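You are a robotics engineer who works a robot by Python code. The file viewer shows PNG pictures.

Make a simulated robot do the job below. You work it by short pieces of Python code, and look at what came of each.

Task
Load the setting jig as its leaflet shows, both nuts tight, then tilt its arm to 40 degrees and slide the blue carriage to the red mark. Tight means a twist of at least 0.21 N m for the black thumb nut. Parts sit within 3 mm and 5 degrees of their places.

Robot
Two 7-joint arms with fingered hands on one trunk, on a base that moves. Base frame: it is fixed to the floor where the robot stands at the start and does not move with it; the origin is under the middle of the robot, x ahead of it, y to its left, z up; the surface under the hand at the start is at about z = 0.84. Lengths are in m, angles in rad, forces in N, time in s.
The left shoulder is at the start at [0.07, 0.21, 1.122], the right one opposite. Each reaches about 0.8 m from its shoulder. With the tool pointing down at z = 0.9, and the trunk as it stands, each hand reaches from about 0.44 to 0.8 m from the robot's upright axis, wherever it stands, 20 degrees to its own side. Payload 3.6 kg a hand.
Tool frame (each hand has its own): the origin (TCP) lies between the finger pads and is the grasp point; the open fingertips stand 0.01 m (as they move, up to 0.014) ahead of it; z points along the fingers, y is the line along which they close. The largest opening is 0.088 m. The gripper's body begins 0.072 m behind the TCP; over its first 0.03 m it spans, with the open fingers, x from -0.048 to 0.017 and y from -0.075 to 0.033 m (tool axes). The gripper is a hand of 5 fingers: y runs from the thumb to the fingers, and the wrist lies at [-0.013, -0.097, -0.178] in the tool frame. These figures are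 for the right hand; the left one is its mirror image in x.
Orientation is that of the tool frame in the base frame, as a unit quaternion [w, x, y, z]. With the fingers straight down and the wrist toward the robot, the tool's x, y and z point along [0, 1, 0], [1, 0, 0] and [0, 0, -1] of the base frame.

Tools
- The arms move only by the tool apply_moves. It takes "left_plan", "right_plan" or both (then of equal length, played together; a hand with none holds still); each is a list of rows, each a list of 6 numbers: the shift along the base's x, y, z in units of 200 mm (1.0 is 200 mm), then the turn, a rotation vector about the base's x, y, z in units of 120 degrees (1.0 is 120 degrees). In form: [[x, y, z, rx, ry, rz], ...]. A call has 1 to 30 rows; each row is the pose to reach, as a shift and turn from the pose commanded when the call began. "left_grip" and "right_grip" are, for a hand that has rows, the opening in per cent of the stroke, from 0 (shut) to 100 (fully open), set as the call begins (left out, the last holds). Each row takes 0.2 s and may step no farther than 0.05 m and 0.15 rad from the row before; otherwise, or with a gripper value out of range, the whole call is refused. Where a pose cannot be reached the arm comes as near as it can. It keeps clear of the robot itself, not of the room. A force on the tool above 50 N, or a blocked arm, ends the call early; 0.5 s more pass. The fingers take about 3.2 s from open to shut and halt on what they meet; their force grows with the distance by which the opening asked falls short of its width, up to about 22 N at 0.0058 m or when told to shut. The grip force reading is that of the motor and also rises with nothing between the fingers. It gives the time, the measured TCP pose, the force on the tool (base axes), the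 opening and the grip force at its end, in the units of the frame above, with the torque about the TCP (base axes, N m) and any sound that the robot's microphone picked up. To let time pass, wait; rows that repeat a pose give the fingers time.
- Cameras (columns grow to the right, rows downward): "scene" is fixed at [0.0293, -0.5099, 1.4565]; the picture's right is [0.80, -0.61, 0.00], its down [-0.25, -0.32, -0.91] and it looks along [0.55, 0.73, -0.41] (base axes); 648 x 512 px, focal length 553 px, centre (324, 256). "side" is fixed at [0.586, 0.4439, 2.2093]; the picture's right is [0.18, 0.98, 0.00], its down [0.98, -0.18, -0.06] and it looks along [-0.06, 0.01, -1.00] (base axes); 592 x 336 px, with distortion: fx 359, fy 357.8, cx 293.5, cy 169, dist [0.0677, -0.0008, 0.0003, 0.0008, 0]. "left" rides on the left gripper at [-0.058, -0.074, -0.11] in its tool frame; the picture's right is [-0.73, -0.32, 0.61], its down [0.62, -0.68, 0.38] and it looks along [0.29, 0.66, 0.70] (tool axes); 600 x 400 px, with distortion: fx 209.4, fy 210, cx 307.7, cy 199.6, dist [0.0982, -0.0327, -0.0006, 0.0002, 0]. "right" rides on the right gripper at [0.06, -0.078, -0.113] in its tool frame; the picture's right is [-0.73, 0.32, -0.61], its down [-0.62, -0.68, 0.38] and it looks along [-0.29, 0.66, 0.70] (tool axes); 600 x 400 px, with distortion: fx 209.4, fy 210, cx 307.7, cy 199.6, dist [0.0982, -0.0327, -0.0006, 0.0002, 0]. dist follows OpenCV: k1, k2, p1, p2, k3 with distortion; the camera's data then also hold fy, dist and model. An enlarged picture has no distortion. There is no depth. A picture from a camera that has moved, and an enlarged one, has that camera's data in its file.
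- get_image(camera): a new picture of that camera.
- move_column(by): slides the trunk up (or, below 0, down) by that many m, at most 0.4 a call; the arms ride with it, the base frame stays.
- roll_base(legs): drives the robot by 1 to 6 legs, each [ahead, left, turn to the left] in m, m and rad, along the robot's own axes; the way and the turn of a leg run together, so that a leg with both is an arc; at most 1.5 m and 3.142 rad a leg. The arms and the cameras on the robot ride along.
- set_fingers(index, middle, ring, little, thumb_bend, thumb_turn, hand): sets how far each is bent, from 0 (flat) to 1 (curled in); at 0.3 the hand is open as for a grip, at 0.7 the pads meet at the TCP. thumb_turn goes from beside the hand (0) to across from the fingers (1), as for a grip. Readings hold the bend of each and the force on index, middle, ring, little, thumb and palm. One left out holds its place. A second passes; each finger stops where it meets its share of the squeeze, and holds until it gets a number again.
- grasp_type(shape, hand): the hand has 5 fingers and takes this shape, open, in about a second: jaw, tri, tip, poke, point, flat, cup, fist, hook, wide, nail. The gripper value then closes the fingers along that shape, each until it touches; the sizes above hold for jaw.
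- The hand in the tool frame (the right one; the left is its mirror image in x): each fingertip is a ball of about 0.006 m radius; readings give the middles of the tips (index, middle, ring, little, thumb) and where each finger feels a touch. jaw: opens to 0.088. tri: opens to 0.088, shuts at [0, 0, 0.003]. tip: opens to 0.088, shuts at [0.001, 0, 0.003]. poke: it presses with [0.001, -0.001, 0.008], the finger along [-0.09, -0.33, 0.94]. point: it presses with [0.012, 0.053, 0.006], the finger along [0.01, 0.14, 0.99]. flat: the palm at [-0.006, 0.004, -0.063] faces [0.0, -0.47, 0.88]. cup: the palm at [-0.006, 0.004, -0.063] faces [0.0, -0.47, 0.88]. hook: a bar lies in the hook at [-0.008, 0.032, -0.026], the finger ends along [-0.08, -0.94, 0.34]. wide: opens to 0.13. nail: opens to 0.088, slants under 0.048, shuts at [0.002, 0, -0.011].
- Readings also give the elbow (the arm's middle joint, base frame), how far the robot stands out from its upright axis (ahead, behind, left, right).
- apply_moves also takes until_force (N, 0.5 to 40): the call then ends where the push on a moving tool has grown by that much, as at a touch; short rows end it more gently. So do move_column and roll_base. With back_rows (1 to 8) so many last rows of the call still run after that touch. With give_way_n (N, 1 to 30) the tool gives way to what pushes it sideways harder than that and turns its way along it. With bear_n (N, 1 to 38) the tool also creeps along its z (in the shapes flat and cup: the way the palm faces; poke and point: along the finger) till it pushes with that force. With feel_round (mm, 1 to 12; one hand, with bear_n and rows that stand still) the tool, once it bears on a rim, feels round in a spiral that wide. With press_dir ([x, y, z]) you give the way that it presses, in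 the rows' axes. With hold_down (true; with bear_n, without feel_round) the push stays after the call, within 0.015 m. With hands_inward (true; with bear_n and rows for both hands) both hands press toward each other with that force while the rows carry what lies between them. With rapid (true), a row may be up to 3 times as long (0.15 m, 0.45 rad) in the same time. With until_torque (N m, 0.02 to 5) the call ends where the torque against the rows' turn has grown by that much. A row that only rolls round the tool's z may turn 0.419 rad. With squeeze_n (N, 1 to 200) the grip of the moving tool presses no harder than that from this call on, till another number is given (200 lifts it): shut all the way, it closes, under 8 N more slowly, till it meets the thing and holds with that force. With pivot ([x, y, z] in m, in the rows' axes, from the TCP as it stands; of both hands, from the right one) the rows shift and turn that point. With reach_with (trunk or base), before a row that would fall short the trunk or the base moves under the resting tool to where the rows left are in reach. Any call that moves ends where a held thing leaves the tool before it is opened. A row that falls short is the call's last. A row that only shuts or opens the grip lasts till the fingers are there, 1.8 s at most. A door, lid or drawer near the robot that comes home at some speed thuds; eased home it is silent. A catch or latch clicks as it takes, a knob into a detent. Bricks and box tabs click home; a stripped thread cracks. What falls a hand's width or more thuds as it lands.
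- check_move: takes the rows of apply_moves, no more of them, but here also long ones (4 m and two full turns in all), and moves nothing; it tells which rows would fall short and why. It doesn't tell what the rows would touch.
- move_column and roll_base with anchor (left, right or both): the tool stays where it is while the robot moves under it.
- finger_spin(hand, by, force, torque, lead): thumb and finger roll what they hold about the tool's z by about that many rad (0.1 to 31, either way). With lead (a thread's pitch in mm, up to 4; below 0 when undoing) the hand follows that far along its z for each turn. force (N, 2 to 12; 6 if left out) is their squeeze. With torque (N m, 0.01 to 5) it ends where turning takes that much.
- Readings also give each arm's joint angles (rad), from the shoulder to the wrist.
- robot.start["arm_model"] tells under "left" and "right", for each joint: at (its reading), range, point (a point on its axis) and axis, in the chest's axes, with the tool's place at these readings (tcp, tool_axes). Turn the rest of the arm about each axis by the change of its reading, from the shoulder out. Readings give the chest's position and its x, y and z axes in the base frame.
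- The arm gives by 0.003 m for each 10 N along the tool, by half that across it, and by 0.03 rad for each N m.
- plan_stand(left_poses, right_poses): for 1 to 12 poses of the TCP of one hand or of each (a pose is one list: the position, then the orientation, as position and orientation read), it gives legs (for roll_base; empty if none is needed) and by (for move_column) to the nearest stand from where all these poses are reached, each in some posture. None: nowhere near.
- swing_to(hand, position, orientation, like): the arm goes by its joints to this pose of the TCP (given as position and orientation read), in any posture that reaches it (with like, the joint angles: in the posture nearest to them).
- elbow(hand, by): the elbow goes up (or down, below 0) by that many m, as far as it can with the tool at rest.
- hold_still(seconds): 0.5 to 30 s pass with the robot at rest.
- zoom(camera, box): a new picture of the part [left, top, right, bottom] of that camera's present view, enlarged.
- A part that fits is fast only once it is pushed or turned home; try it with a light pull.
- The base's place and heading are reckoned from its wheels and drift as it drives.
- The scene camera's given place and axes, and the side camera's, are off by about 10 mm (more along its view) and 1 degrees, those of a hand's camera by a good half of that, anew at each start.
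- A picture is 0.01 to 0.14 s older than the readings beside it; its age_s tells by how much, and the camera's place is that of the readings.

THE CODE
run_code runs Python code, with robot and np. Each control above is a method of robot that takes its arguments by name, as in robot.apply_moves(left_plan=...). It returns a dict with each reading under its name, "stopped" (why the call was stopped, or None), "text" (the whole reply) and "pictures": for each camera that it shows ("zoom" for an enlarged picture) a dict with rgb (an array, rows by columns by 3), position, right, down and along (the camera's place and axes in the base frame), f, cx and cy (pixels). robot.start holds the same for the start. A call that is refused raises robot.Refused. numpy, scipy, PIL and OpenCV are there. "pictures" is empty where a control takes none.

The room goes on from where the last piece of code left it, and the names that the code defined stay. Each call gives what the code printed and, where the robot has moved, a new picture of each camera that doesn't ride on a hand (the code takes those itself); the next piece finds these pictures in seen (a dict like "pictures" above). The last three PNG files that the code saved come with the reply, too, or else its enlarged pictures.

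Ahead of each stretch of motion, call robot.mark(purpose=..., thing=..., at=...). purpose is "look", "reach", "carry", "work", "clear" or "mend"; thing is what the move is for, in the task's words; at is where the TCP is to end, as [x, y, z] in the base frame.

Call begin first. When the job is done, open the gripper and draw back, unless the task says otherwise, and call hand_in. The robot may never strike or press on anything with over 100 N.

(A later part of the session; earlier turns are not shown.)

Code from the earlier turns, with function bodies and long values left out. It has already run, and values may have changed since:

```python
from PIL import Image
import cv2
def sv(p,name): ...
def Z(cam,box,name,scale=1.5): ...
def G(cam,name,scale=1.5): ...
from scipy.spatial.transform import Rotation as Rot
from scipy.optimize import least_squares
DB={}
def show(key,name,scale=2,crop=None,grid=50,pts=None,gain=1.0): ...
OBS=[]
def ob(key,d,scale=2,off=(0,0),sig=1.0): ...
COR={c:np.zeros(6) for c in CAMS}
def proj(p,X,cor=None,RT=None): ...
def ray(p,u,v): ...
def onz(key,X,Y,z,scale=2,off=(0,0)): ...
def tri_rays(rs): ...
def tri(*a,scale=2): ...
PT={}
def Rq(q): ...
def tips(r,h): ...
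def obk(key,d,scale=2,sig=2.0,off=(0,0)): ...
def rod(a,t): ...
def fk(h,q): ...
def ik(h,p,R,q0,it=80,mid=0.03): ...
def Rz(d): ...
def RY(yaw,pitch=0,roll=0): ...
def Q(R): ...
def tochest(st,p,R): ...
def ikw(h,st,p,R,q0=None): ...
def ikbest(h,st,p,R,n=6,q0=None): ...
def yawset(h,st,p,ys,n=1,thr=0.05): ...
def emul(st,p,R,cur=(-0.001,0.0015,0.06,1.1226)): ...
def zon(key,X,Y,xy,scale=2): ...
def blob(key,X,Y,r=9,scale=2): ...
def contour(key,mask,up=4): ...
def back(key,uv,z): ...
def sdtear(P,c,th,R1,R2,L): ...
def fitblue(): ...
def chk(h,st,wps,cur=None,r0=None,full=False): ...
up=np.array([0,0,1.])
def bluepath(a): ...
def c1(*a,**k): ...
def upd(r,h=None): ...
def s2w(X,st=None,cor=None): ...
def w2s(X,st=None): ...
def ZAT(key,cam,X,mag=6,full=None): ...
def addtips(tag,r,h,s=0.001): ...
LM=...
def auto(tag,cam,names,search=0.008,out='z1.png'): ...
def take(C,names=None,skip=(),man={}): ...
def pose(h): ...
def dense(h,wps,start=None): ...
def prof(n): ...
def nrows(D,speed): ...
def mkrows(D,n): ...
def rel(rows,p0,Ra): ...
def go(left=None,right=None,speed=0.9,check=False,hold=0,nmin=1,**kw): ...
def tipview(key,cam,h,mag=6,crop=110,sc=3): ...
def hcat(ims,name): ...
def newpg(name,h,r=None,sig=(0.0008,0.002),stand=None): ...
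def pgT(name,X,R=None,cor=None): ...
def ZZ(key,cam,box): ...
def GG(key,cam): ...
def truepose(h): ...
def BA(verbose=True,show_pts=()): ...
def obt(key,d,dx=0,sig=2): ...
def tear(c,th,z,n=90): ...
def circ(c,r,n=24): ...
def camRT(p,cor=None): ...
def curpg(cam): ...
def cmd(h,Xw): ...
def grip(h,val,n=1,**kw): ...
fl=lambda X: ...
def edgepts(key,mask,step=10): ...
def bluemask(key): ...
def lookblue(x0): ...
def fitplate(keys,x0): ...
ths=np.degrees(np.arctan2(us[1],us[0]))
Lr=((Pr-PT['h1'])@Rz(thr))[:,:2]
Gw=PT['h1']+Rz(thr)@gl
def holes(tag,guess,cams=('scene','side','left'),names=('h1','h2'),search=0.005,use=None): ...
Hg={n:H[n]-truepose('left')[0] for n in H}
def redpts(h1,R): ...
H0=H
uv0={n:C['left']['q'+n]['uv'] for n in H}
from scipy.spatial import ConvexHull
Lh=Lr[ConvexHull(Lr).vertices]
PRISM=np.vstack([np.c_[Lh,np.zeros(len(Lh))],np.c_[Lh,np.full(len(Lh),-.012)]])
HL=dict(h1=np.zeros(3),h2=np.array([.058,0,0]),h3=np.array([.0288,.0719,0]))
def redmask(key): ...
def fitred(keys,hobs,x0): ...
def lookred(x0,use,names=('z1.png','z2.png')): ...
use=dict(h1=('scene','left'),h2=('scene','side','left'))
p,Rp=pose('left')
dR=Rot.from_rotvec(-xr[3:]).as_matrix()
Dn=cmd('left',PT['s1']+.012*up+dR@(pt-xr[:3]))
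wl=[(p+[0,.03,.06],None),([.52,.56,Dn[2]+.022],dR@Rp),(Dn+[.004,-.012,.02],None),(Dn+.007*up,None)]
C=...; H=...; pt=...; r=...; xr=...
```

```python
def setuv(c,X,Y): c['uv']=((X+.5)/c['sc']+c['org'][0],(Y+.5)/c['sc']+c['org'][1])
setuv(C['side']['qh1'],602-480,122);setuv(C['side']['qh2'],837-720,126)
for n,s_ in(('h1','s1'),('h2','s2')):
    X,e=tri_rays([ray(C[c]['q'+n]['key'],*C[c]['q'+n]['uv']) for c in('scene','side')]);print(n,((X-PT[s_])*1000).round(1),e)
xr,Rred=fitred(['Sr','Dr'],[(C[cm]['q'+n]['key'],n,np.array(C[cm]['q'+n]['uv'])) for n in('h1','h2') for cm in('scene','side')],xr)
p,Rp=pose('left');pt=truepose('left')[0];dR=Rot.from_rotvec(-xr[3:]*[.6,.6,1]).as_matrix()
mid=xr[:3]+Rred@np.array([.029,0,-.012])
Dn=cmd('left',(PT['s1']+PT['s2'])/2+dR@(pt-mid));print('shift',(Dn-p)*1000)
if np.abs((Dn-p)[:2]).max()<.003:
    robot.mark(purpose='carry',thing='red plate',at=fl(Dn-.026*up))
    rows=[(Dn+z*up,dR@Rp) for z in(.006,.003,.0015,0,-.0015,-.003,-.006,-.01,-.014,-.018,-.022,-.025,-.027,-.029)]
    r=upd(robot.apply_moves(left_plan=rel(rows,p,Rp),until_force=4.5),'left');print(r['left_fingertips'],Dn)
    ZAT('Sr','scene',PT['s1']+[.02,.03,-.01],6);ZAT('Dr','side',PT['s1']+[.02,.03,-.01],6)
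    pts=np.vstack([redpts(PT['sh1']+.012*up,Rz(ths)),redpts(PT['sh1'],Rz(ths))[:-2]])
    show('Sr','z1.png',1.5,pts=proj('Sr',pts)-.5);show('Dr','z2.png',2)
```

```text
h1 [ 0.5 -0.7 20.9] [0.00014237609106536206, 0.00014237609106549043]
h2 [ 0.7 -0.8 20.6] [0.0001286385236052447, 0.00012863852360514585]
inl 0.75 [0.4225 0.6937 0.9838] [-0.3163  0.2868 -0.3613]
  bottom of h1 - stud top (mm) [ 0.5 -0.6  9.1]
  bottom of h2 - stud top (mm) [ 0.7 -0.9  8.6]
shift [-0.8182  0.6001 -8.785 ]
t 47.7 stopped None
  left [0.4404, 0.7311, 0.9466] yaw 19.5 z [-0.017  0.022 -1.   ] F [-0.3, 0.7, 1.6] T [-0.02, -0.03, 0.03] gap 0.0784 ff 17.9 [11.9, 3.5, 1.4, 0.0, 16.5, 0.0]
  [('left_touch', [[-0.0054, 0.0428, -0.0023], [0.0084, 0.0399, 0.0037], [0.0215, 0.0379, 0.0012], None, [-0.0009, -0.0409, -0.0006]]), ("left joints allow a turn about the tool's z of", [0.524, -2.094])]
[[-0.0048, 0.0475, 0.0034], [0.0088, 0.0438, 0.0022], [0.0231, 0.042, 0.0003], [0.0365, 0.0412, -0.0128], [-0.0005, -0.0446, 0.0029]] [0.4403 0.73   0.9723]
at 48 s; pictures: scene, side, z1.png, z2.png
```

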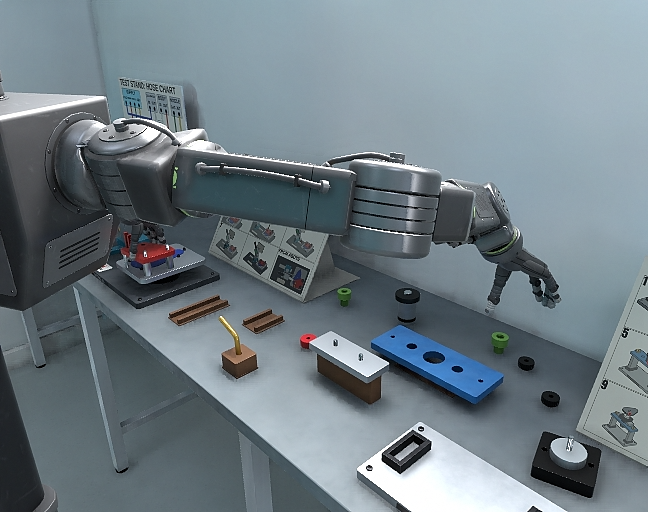

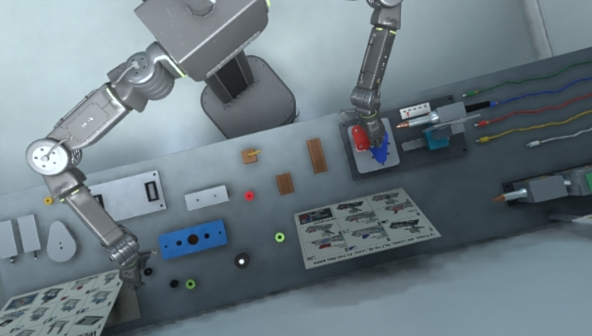

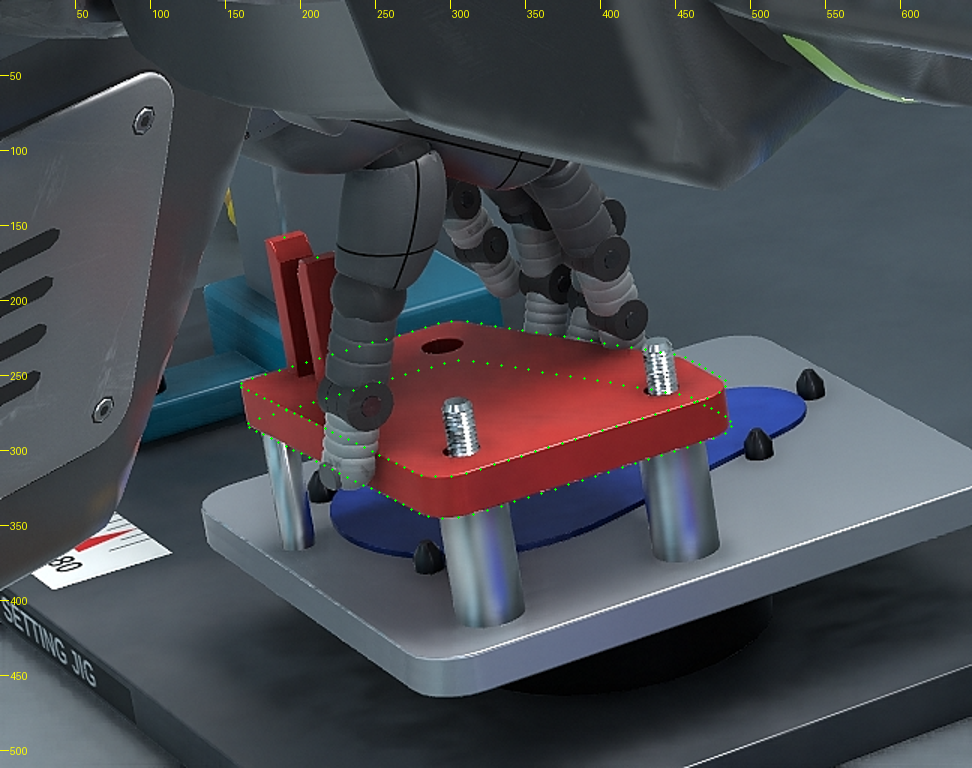

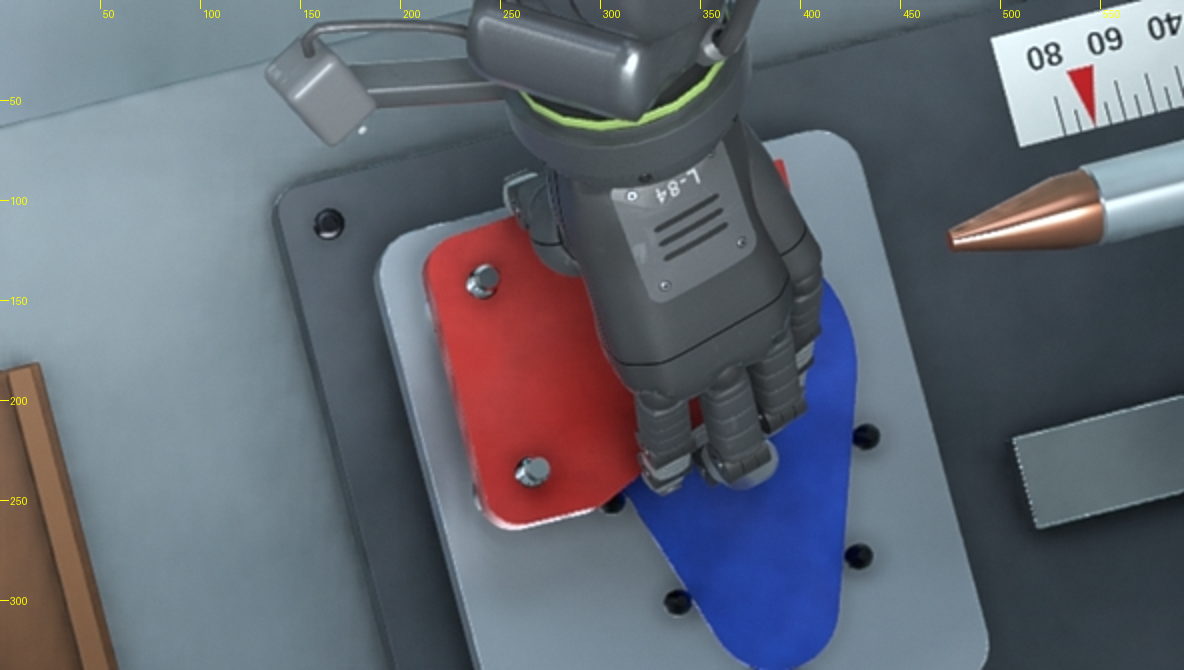

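```python
ZAT('Sn','scene',PT['n1'],6)
pts=np.vstack([circ(PT['n1'],.012),circ(PT['n1']-.011*up,.012),circ(PT['n1']-.018*up,.008),circ(PT['n1'],.0035)])
u,v=proj('Sn',PT['n1']);show('Sn','z1.png',5,crop=(int(u)-90,int(v)-60,int(u)+90,int(v)+100),pts=proj('Sn',pts)-.5,gain=2)
p,Rp=pose('left')
wl=[(p+.04*up,None),(p+[-.02,0,.075],None),([.33,.77,1.06],RY(0)),([.27,.85,1.06],RY(-22))]
N1=w2s(PT['n1'])
if go(wl,check=True):
    robot.mark(purpose='clear',thing='red plate',at=[.27,.85,1.06])
    grip('left',76)
    go(wl,speed=.8)
    robot.mark(purpose='reach',thing='black thumb nut',at=fl(N1-.003*up))
    upd(robot.move_column(by=-0.07),['left','right'])
    r=upd(robot.grasp_type(shape='tip',hand='right'),'right');print(r['right_fingertips'])
    wr=[(N1+[-.004,.008,.055],RY(-15)),(N1+.03*up,None)]
    if go(right=wr,check=True):
        r=go(right=wr,speed=.4,right_grip=46);print(r['right_fingertips'],r['right_joint angles'])
        Cb=auto('R9','right',['bp1','bp2','g1','n1','n2'],0.005,'z2.png');show('R9_full','z3.png',gain=1.3)
```

```text
9 rows: every row is in reach
t 50.4 stopped None
  left [0.4411, 0.7309, 0.9479] yaw 19.3 z [-0.019  0.021 -1.   ] F [0.5, 0.8, -0.7] T [-0.03, 0.02, -0.02] gap 0.0954 ff 0.1 [0.0, 0.0, 0.0, 0.0, 0.0, 0.0]
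  [('left_mean force', [0.14, 0.33, -0.41]), ('right_mean force', [0.1, 0.0, -0.04]), ("left joints allow a turn about the tool's z of", [0.524, -2.094])]
t 52.9 stopped None
  left [0.2695, 0.8511, 1.0569] yaw -22.0 z [ 0.005 -0.004 -1.   ] F [0.0, -1.1, -0.5] T [0.0, 0.0, -0.02] gap 0.0954 ff 0.0 [0.0, 0.0, 0.0, 0.0, 0.0, 0.0]
  [("left joints allow a turn about the tool's z of", [0.698, -1.745])]
t 54.4 stopped None
  left [0.2693, 0.8507, 0.9867] yaw -21.9 z [ 0.003 -0.005 -1.   ] F [0.9, -0.1, 0.2] T [-0.03, -0.02, 0.01] gap 0.0954 ff 0.1 [0.1, 0.0, 0.1, 0.0, 0.2, 0.0]
  right [0.7589, -0.0705, 0.9528] yaw -20.2 z [ 0.001 -0.002 -1.   ] F [-0.5, 0.3, -0.2] T [-0.01, -0.03, -0.03] gap 0.0876 ff 0.0 [0.0, 0.0, 0.0, 0.0, 0.0, 0.1]
t 55.3 stopped None
  right [0.7588, -0.0704, 0.9523] yaw -20.2 z [ 0.001 -0.002 -1.   ] F [-0.1, 0.1, -0.3] T [-0.01, -0.01, 0.02] gap 0.0881 ff 0.1 [0.0, 0.0, 0.0, 0.0, 0.0, 0.0]
[[-0.0001, 0.0493, 0.0016], [-0.0075, -0.003, -0.0379], [-0.021, -0.0055, -0.0428], [-0.0316, -0.0082, -0.0465], [-0.0007, -0.0501, 0.0004]]
4 rows: every row is in reach
t 57.9 stopped None
  right [0.7933, -0.1382, 0.8877] yaw -15.0 z [-0.    -0.003 -1.   ] F [0.2, 0.7, 0.8] T [-0.03, 0.0, -0.01] gap 0.0398 ff 0.1 [0.0, 0.0, 0.1, 0.0, 0.0, 0.1]
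  [("right joints allow a turn about the tool's z of", [1.396, 0.0])]
[[0.0004, 0.0258, 0.0036], [-0.0066, -0.0026, -0.039], [-0.0205, -0.0053, -0.0454], [-0.03, -0.0075, -0.0516], [-0.0002, -0.0264, 0.0025]] [1.56, 1.442, -2.238, 1.023, -1.578, 0.403, -2.564]
at 58 s; pictures: scene, side, z1.png, z2.png, z3.png
```

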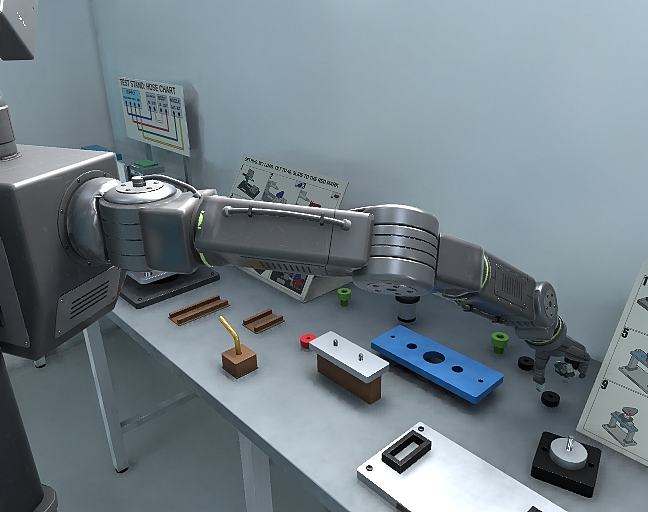

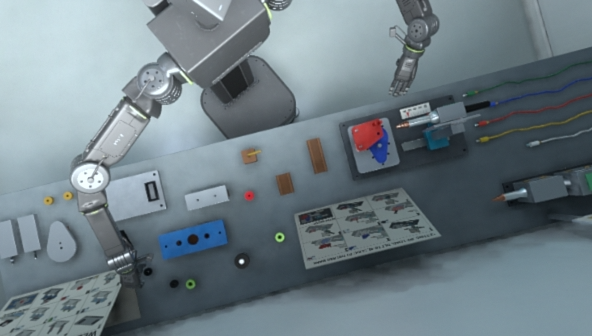

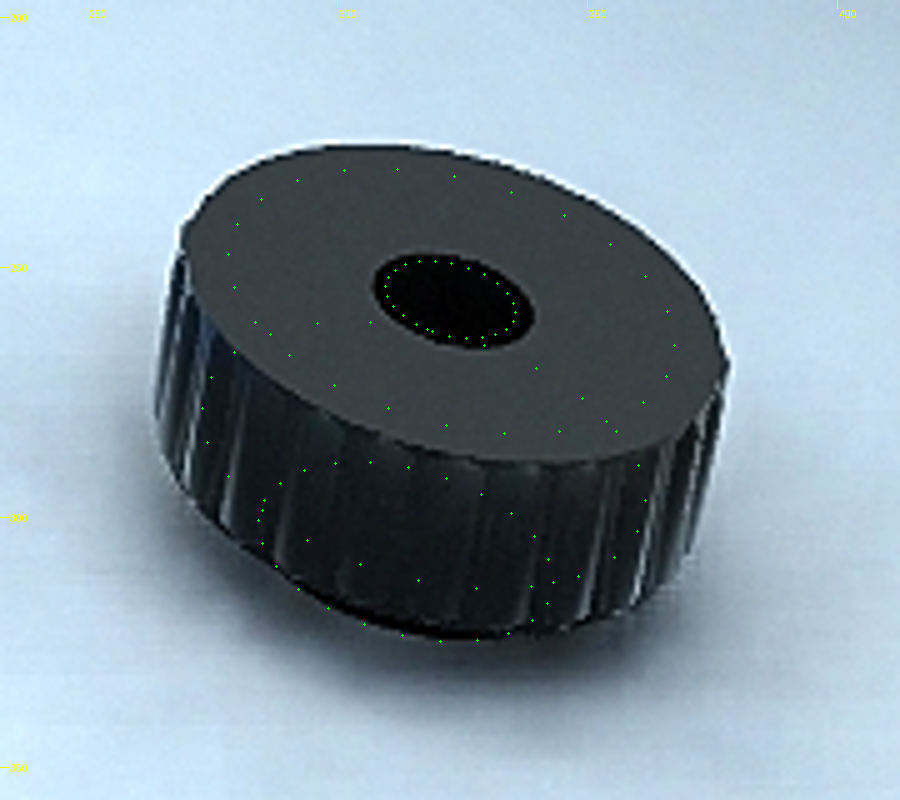

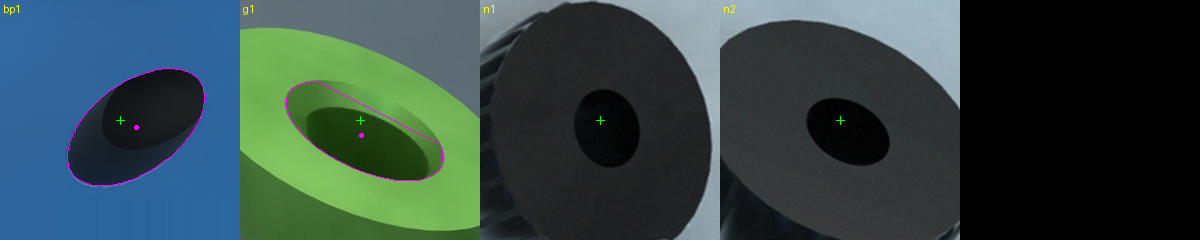

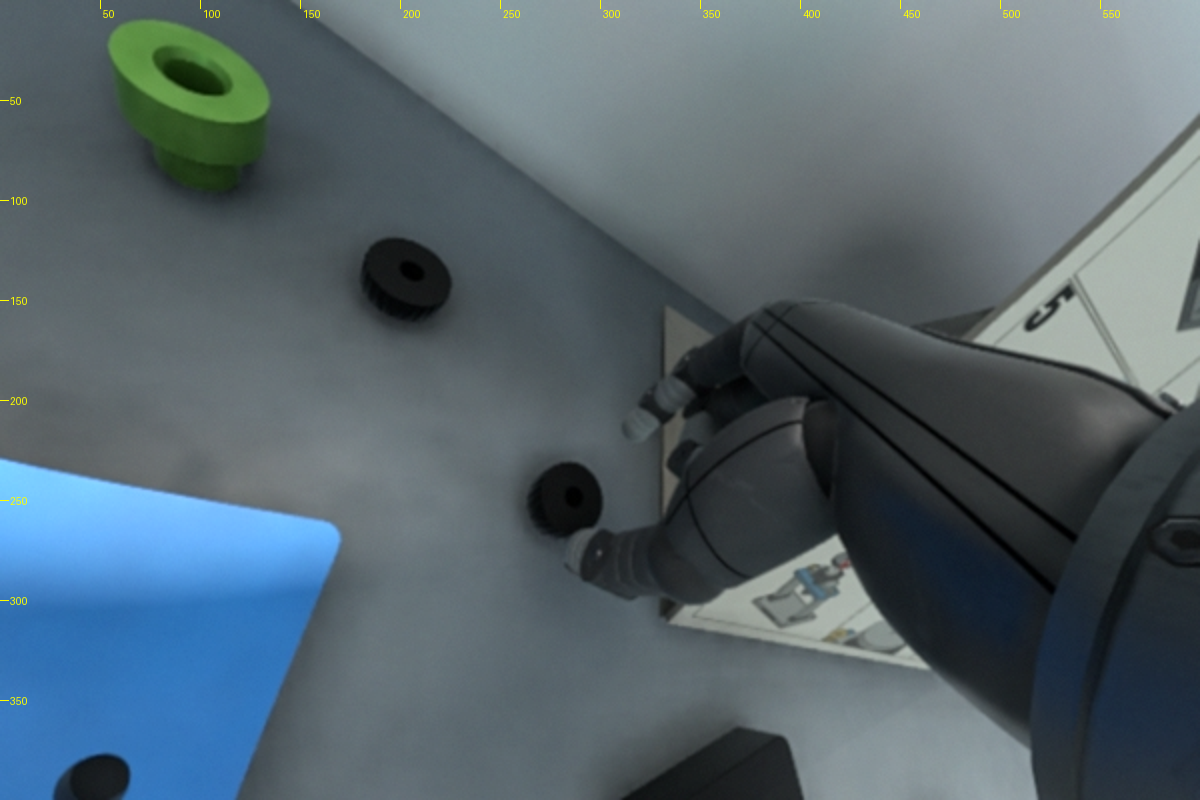

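```python
take(Cb,names=['bp1'],man=dict(g1=(365,131),n1=(607,128),n2=(848,131)))
g=curpg('right');print(g)
hcat([tipview('S9r','scene','right',4),tipview('R9r','right','right',2.5)],'z1.png')
print('leaflet corner',onz('R9_full',668,622,0.843),onz('R9_full',666,307,0.842))
ZAT('D9n','side',PT['n1']+.08*up,5);show('D9n','z2.png',gain=1.3)
Ca=auto('L9','left',['s1','s2','c0','c1','c2','c3','c4','b1','noz'],0.004,'z3.png')
```

```text
r13
leaflet corner [ 0.7607 -0.2103  0.843 ] [ 0.9516 -0.1952  0.842 ]
at 58 s; pictures: z1.png, z2.png, z3.png
```

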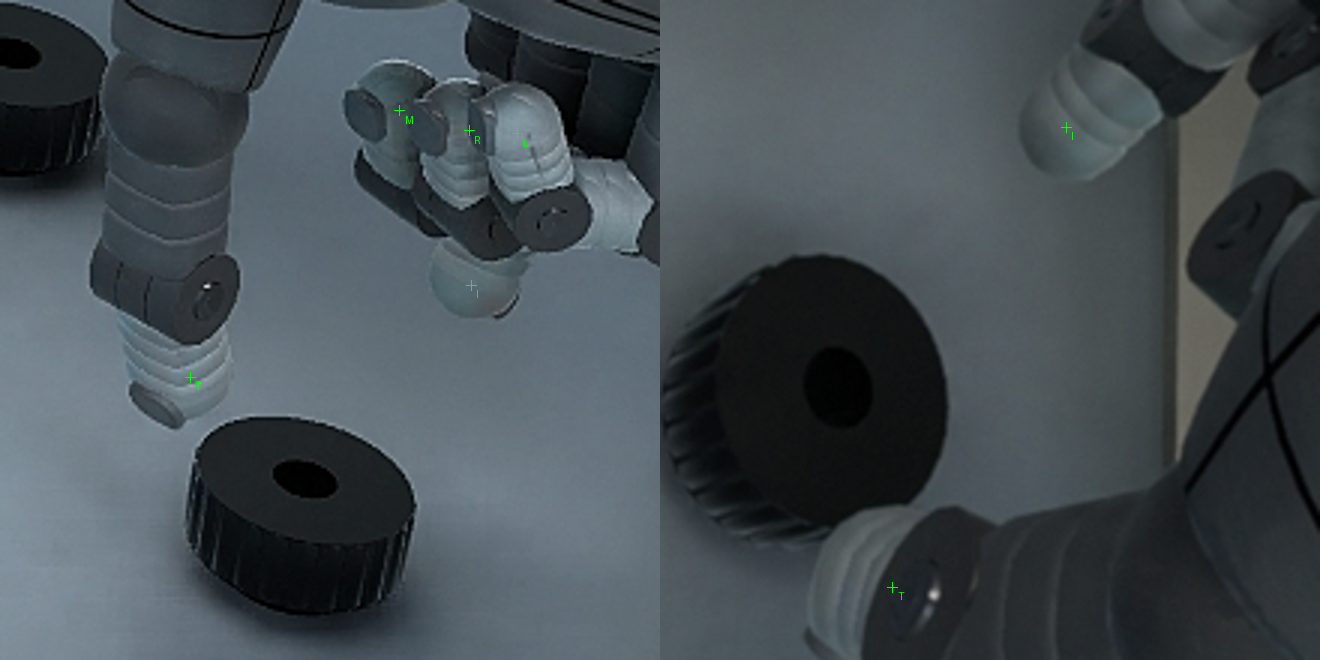

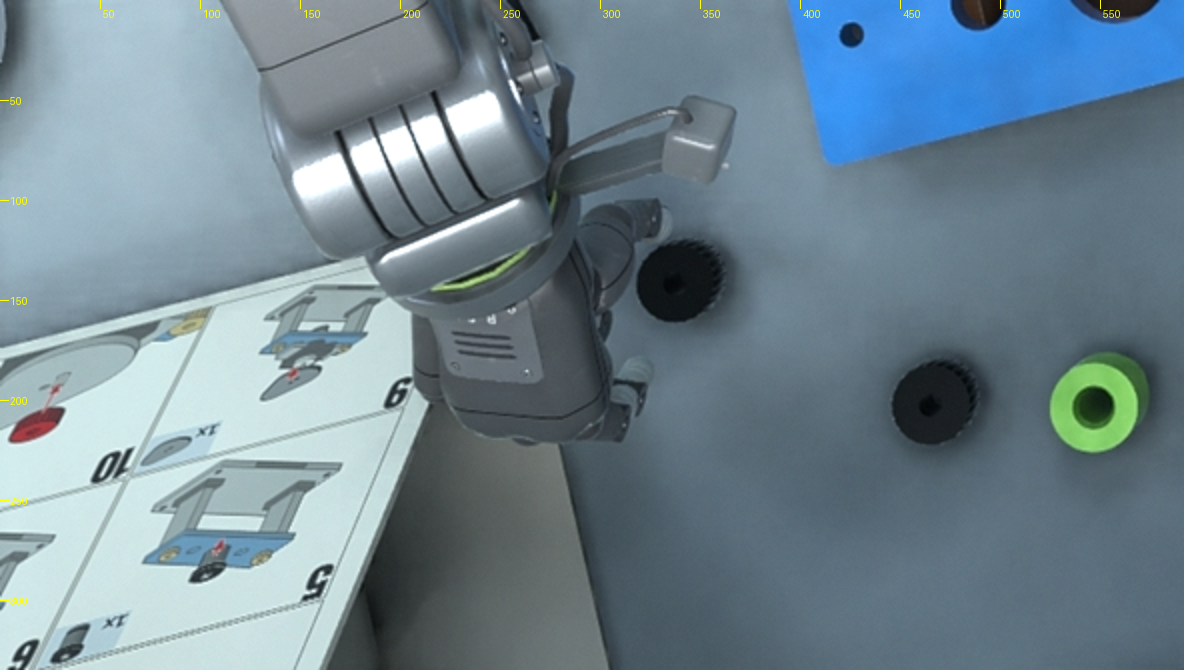

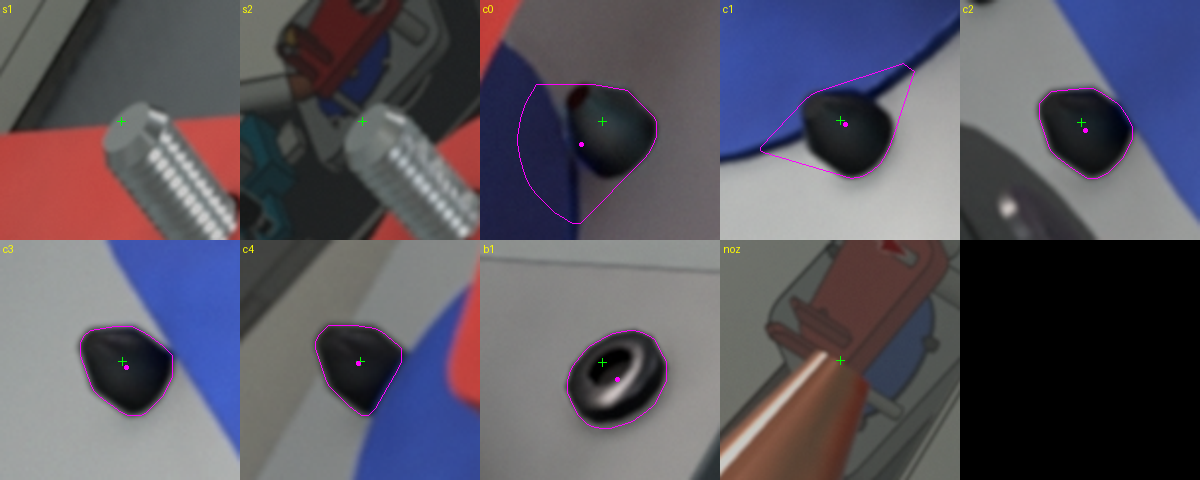

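```python
obt('S9r',{g+'I':(474,277),g+'T':(181,375)});obt('R9r',{g+'I':(1070,130),g+'T':(880,578)},660,4)
take(Ca,names=['c2','c3'],man=dict(s1=(128,130),s2=(367,130),b1=(610,369)))
BA(1,['n1','n2','s1','s2']);print(COR['pg'+g])
pt,Rt=truepose('right');print(PT['n1']-pt)
T=cmd('right',PT['n1']-.003*up)
robot.mark(purpose='reach',thing='black thumb nut',at=fl(T))
r=go(right=[(T+.018*up,None),(T,None)],speed=.2);print(T)
hcat([tipview('S10r','scene','right',5),tipview('R10r','right','right',2.5)],'z1.png')
pt,Rt=truepose('right');print(Rt.T@(PT['n1']-pt))
```

```text
left [ 0.0038 -0.0016 -0.0192 -0.0041 -0.0078  0.0025] [0.0005 0.0005 0.0006 0.002  0.0018 0.0018]
right [-0.0023 -0.0003  0.0006 -0.0032  0.0032 -0.0056] [0.0006 0.0006 0.0006 0.0024 0.0024 0.0022]
st1 [-0.0004 -0.0028  0.      0.0004 -0.0005 -0.0021] [0.0017 0.0017 0.0009 0.0013 0.0015 0.0023]
pgl12 [-0.  0. -0.  0. -0.  0.] [0.002 0.002 0.002 0.003 0.003 0.003]
pgr13 [ 0.0002  0.0008  0.0002  0.0001 -0.     -0.0005] [0.0013 0.0013 0.0011 0.0024 0.0028 0.0019]
pgl14 [ 0.0004 -0.0004  0.0005 -0.0001 -0.0001  0.    ] [0.0011 0.0011 0.001  0.0024 0.0026 0.0024]
n1 [ 0.7923 -0.1411  0.8579] stand: [ 0.7938 -0.1376  0.8579]
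n2 [ 0.8531 -0.0543  0.8579] stand: [ 0.8544 -0.0506  0.8578]
s1 [0.4219 0.6942 0.9627] stand: [0.4218 0.697  0.9625]
s2 [0.4797 0.6983 0.9628] stand: [0.4795 0.7013 0.9627]
rms 0.4402448680767185
  big L6b s2 [ 0.0446 -4.5249]
[ 0.0002  0.0008  0.0002  0.0001 -0.     -0.0005]
[ 0.0004 -0.0002 -0.03  ]
t 59.4 stopped None
  right [0.7942, -0.1381, 0.8542] yaw -15.0 z [-0.    -0.003 -1.   ] F [-0.5, 0.2, -0.7] T [0.01, 0.0, 0.01] gap 0.0398 ff 0.0 [0.0, 0.0, 0.0, 0.1, 0.0, 0.0]
  [("right joints allow a turn about the tool's z of", [0.0, 0.0])]
[ 0.7936 -0.1384  0.8547]
[ 0.0004 -0.0005 -0.0037]
at 59 s; pictures: scene, side, z1.png
```

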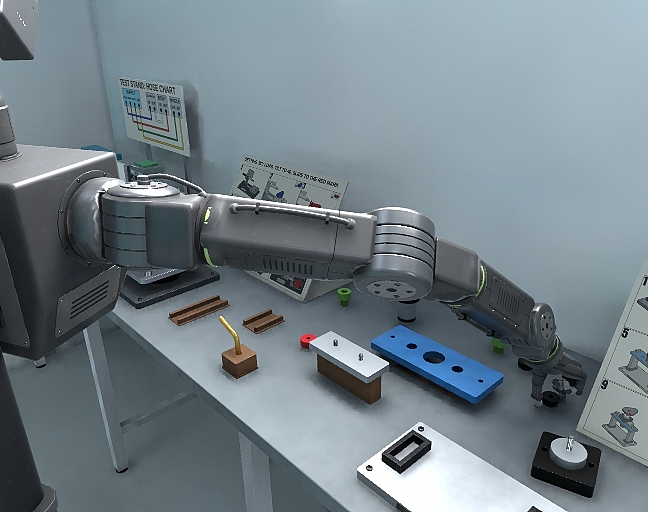

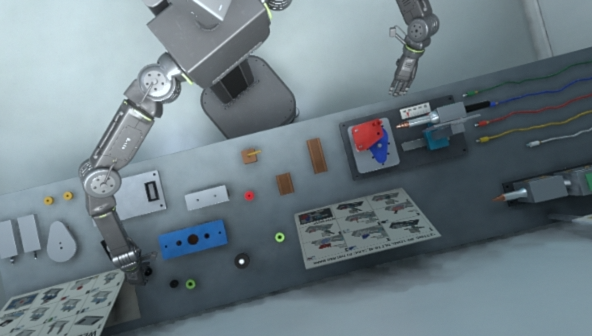

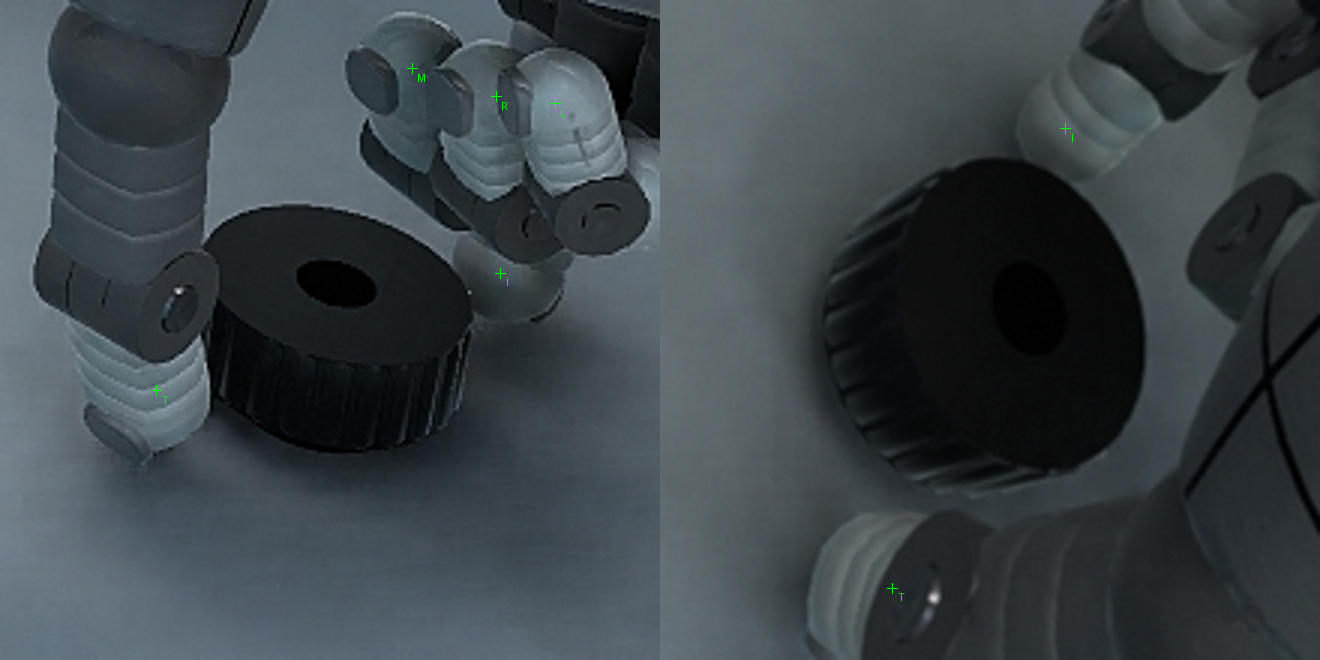

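```python
r=grip('right',0,squeeze_n=8);print(r['right_fingertips'],r['right_joint angles'])
p,Rp=pose('right');S1=w2s(PT['s1'])
def nutpath(p,Sx,yaw): return [(p+[-.002,.004,.04],None),(p+[-.03,.06,.12],RY(-8)),([.69,.25,1.03],RY(22)),([.55,.55,1.03],RY(yaw-12)),(Sx+[.005,-.01,.05],RY(yaw)),(Sx+.024*up,None)]
for yaw in(60,70,80): go(right=nutpath(p,S1,yaw)+[(S1,None)],check=True)
hcat([tipview('S10r','scene','right',5),tipview('R10r','right','right',2.5)],'z1.png')
```

```text
t 61.1 stopped None
  right [0.7945, -0.1381, 0.854] yaw -15.0 z [-0.    -0.003 -1.   ] F [-0.3, -0.3, -0.1] T [-0.03, -0.02, -0.02] gap 0.0252 ff 3.8 [4.3, 0.1, 0.0, 0.0, 4.2, 0.0]
  [('left_mean force', [-0.08, 0.19, 0.09]), ('right_mean force', [0.04, -0.12, 0.2]), ('right_touch', [[0.0009, 0.014, 0.0031], None, None, None, [-0.0004, -0.0137, 0.0018]]), ("right joints allow a turn about the tool's z of", [0.0, 0.0])]
[[0.0, 0.018, 0.0027], [-0.0074, -0.0033, -0.0464], [-0.0212, -0.0062, -0.0509], [-0.0302, -0.0075, -0.0562], [-0.0004, -0.0183, 0.0019]] [1.4, 1.356, -2.236, 0.922, -1.389, 0.293, -2.642]
25 rows: every row is in reach
25 rows: every row is in reach
25 rows: every row is in reach
at 61 s; pictures: scene, side, z1.png
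```

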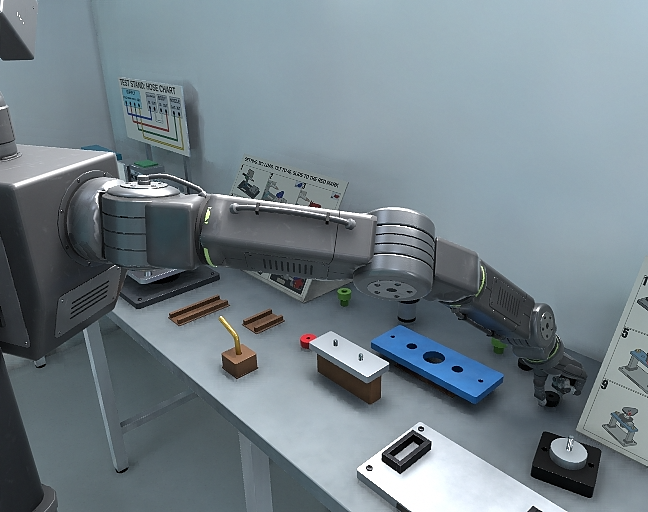

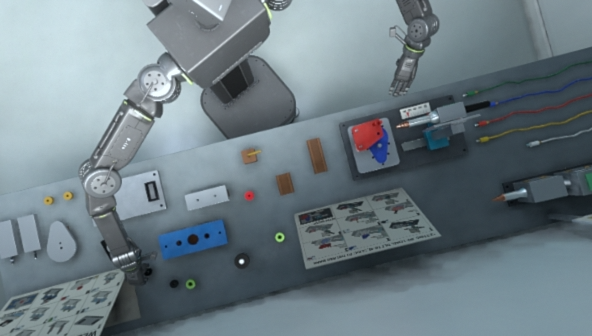

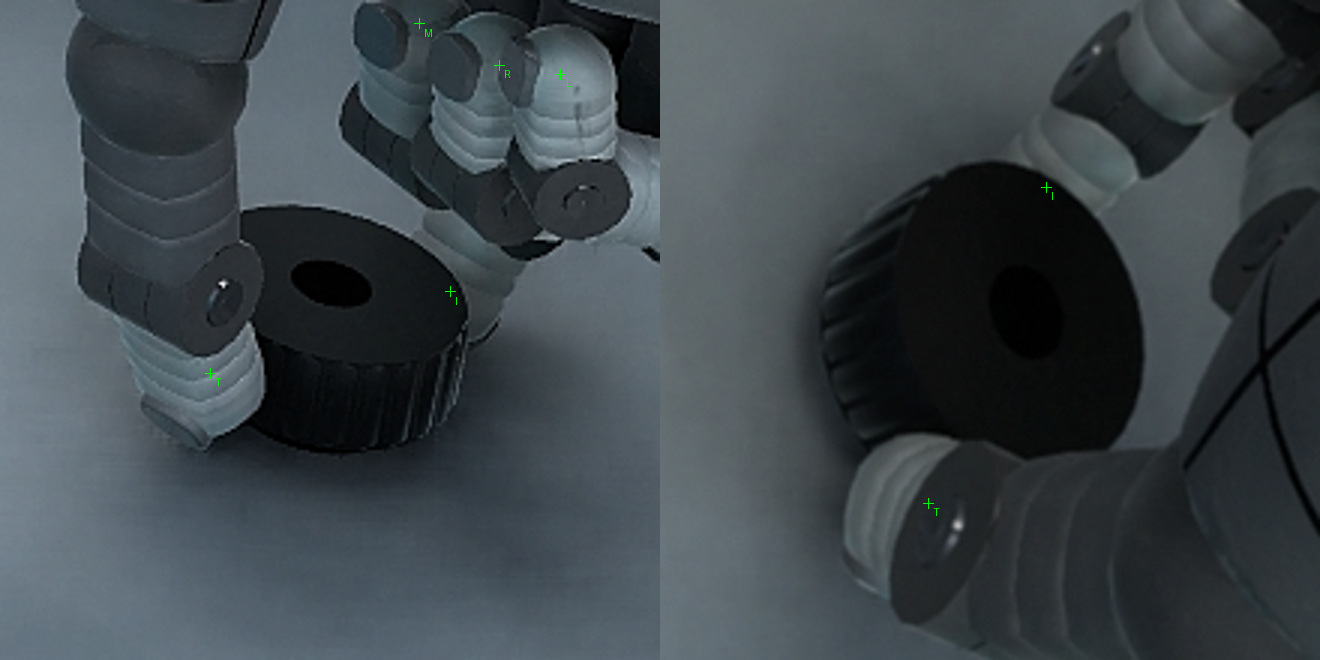

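```python
ZZ('Rn0','right',[255,195,370,290]);pt_n,Rt_n=truepose('right')
robot.mark(purpose='carry',thing='black thumb nut',at=fl(S1+.012*up))
r=go(right=nutpath(p,S1,68),speed=.8);print(r['right_fingertips'],r['right_joint angles'],S1)
ZZ('Rn1','right',[255,195,370,290]);ZZ('Rn1w','right',[200,180,400,340]);ZAT('Ln1','left',PT['s1']+.012*up,6);ZAT('Sn1','scene',PT['s1']+.012*up,6)
show('Rn1w','z1.png',2,gain=1.5,pts={'s':proj('Rn1w',PT['s1'])-.5});show('Ln1','z2.png',2,gain=1.5,pts={n:proj('Ln1',PT[n])-.5 for n in('s1','s2')})
hcat([Image.fromarray(np.clip(DB[k]['rgb']*2.5,0,255).astype(np.uint8)) for k in('Rn0','Rn1')],'z3.png')
```

```text
t 67.9 stopped None
  right [0.4218, 0.6953, 0.9864] yaw 67.9 z [-0.005  0.005 -1.   ] F [0.2, -0.2, -0.2] T [0.0, -0.03, 0.02] gap 0.0254 ff 8.1 [6.9, 0.0, 0.0, 0.0, 6.9, 0.1]
  [('right_touch', [[0.0002, 0.0137, 0.0039], None, None, None, [-0.0011, -0.0139, 0.0015]]), ("right joints allow a turn about the tool's z of", [1.047, -0.524])]
[[0.0005, 0.0171, 0.0025], [-0.0073, -0.0017, -0.0489], [-0.0209, -0.0041, -0.0553], [-0.0311, -0.0047, -0.0586], [-0.0004, -0.0183, 0.0019]] [1.497, -0.033, -1.698, 1.398, -2.149, 1.005, -2.166] [0.4218 0.697  0.9625]
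at 68 s; pictures: scene, side, z1.png, z2.png, z3.png
```

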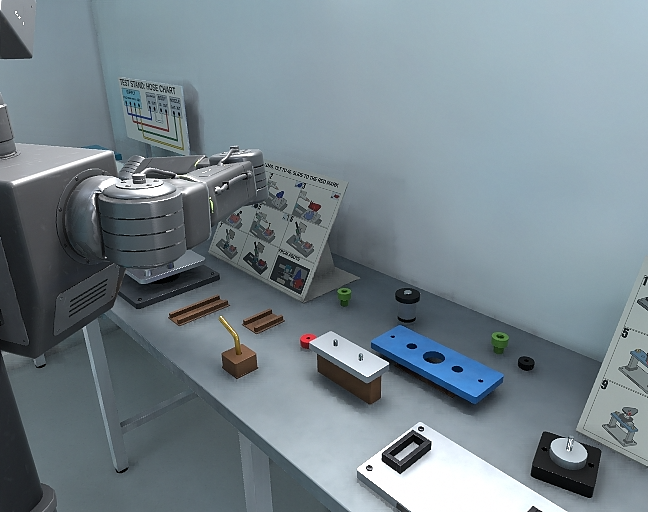

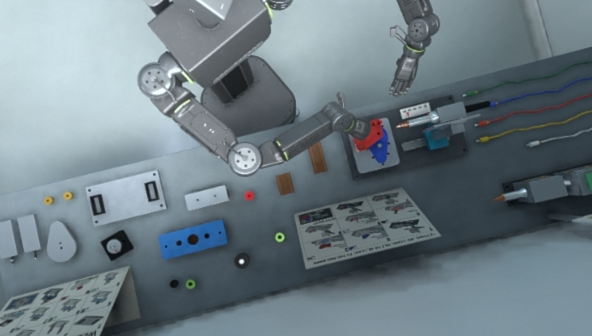

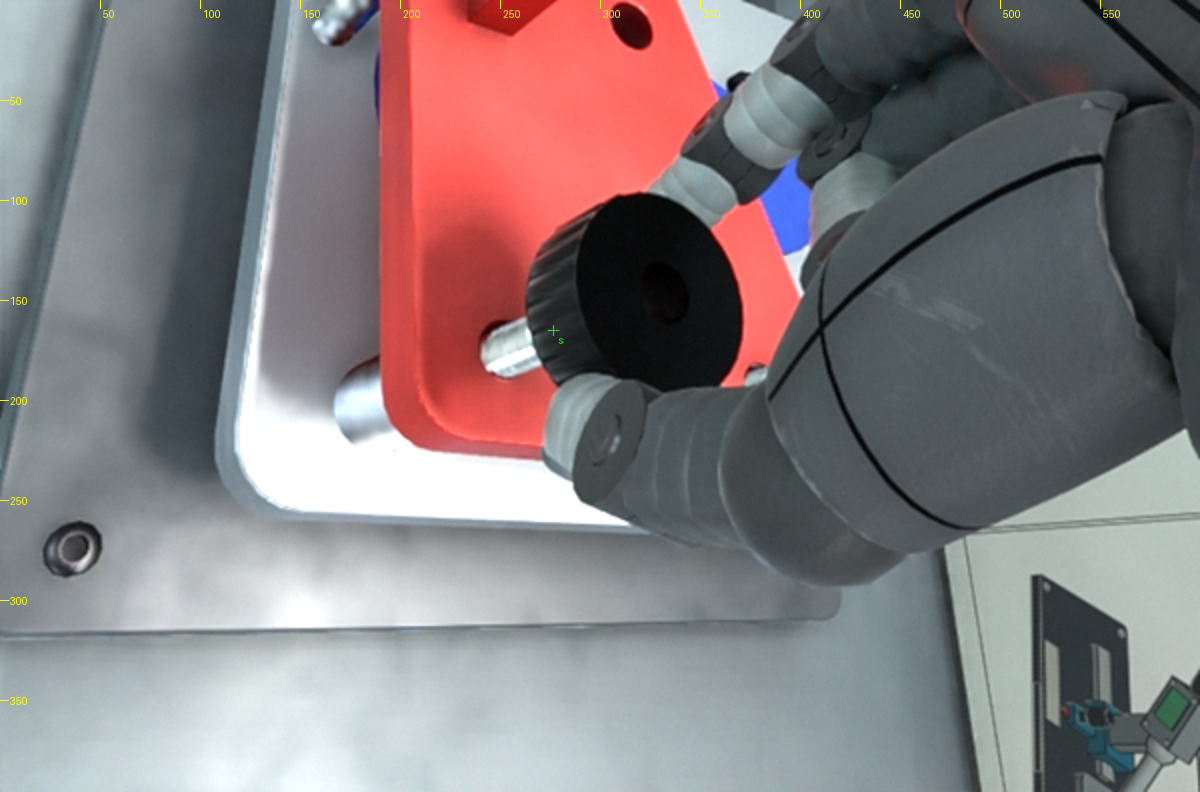

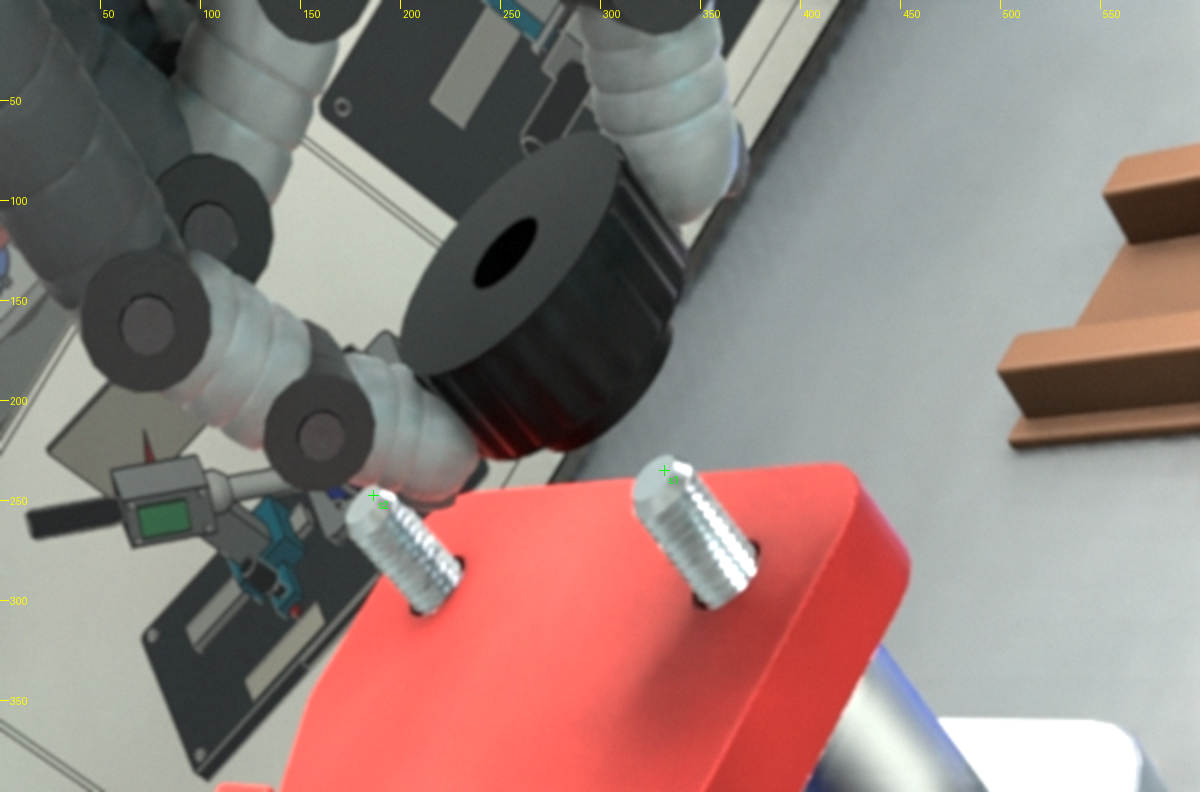

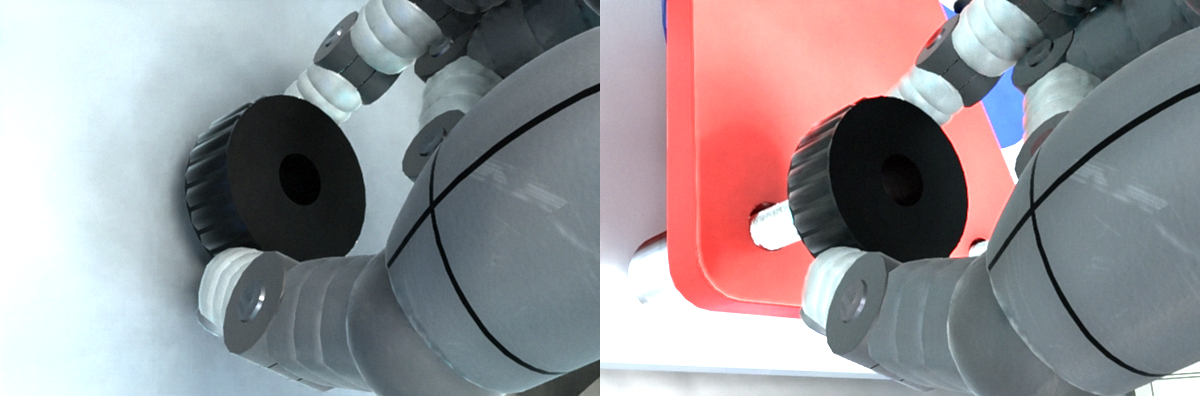

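```python
OBS[:]=[o for o in OBS if not(o[0]=='L6b')]
PT['j3']=PT['sh1']+.012*up+Rz(ths)@HL['h3'];LM['j3']=LM['h3']
Cd=auto('D11','side',['j3'],0.003,'z1.png');Cb=auto('R11','right',['j3','b1','b2','c0','c1','c2','c3','c4','sc3','sc4','rm','s2'],0.003,'z2.png');Ca=auto('L11','left',['j3','b1','c2','c3','s1','s2','sc3','sc4'],0.003,'z3.png')
```

```text
at 68 s; pictures: z1.png, z2.png, z3.png
```

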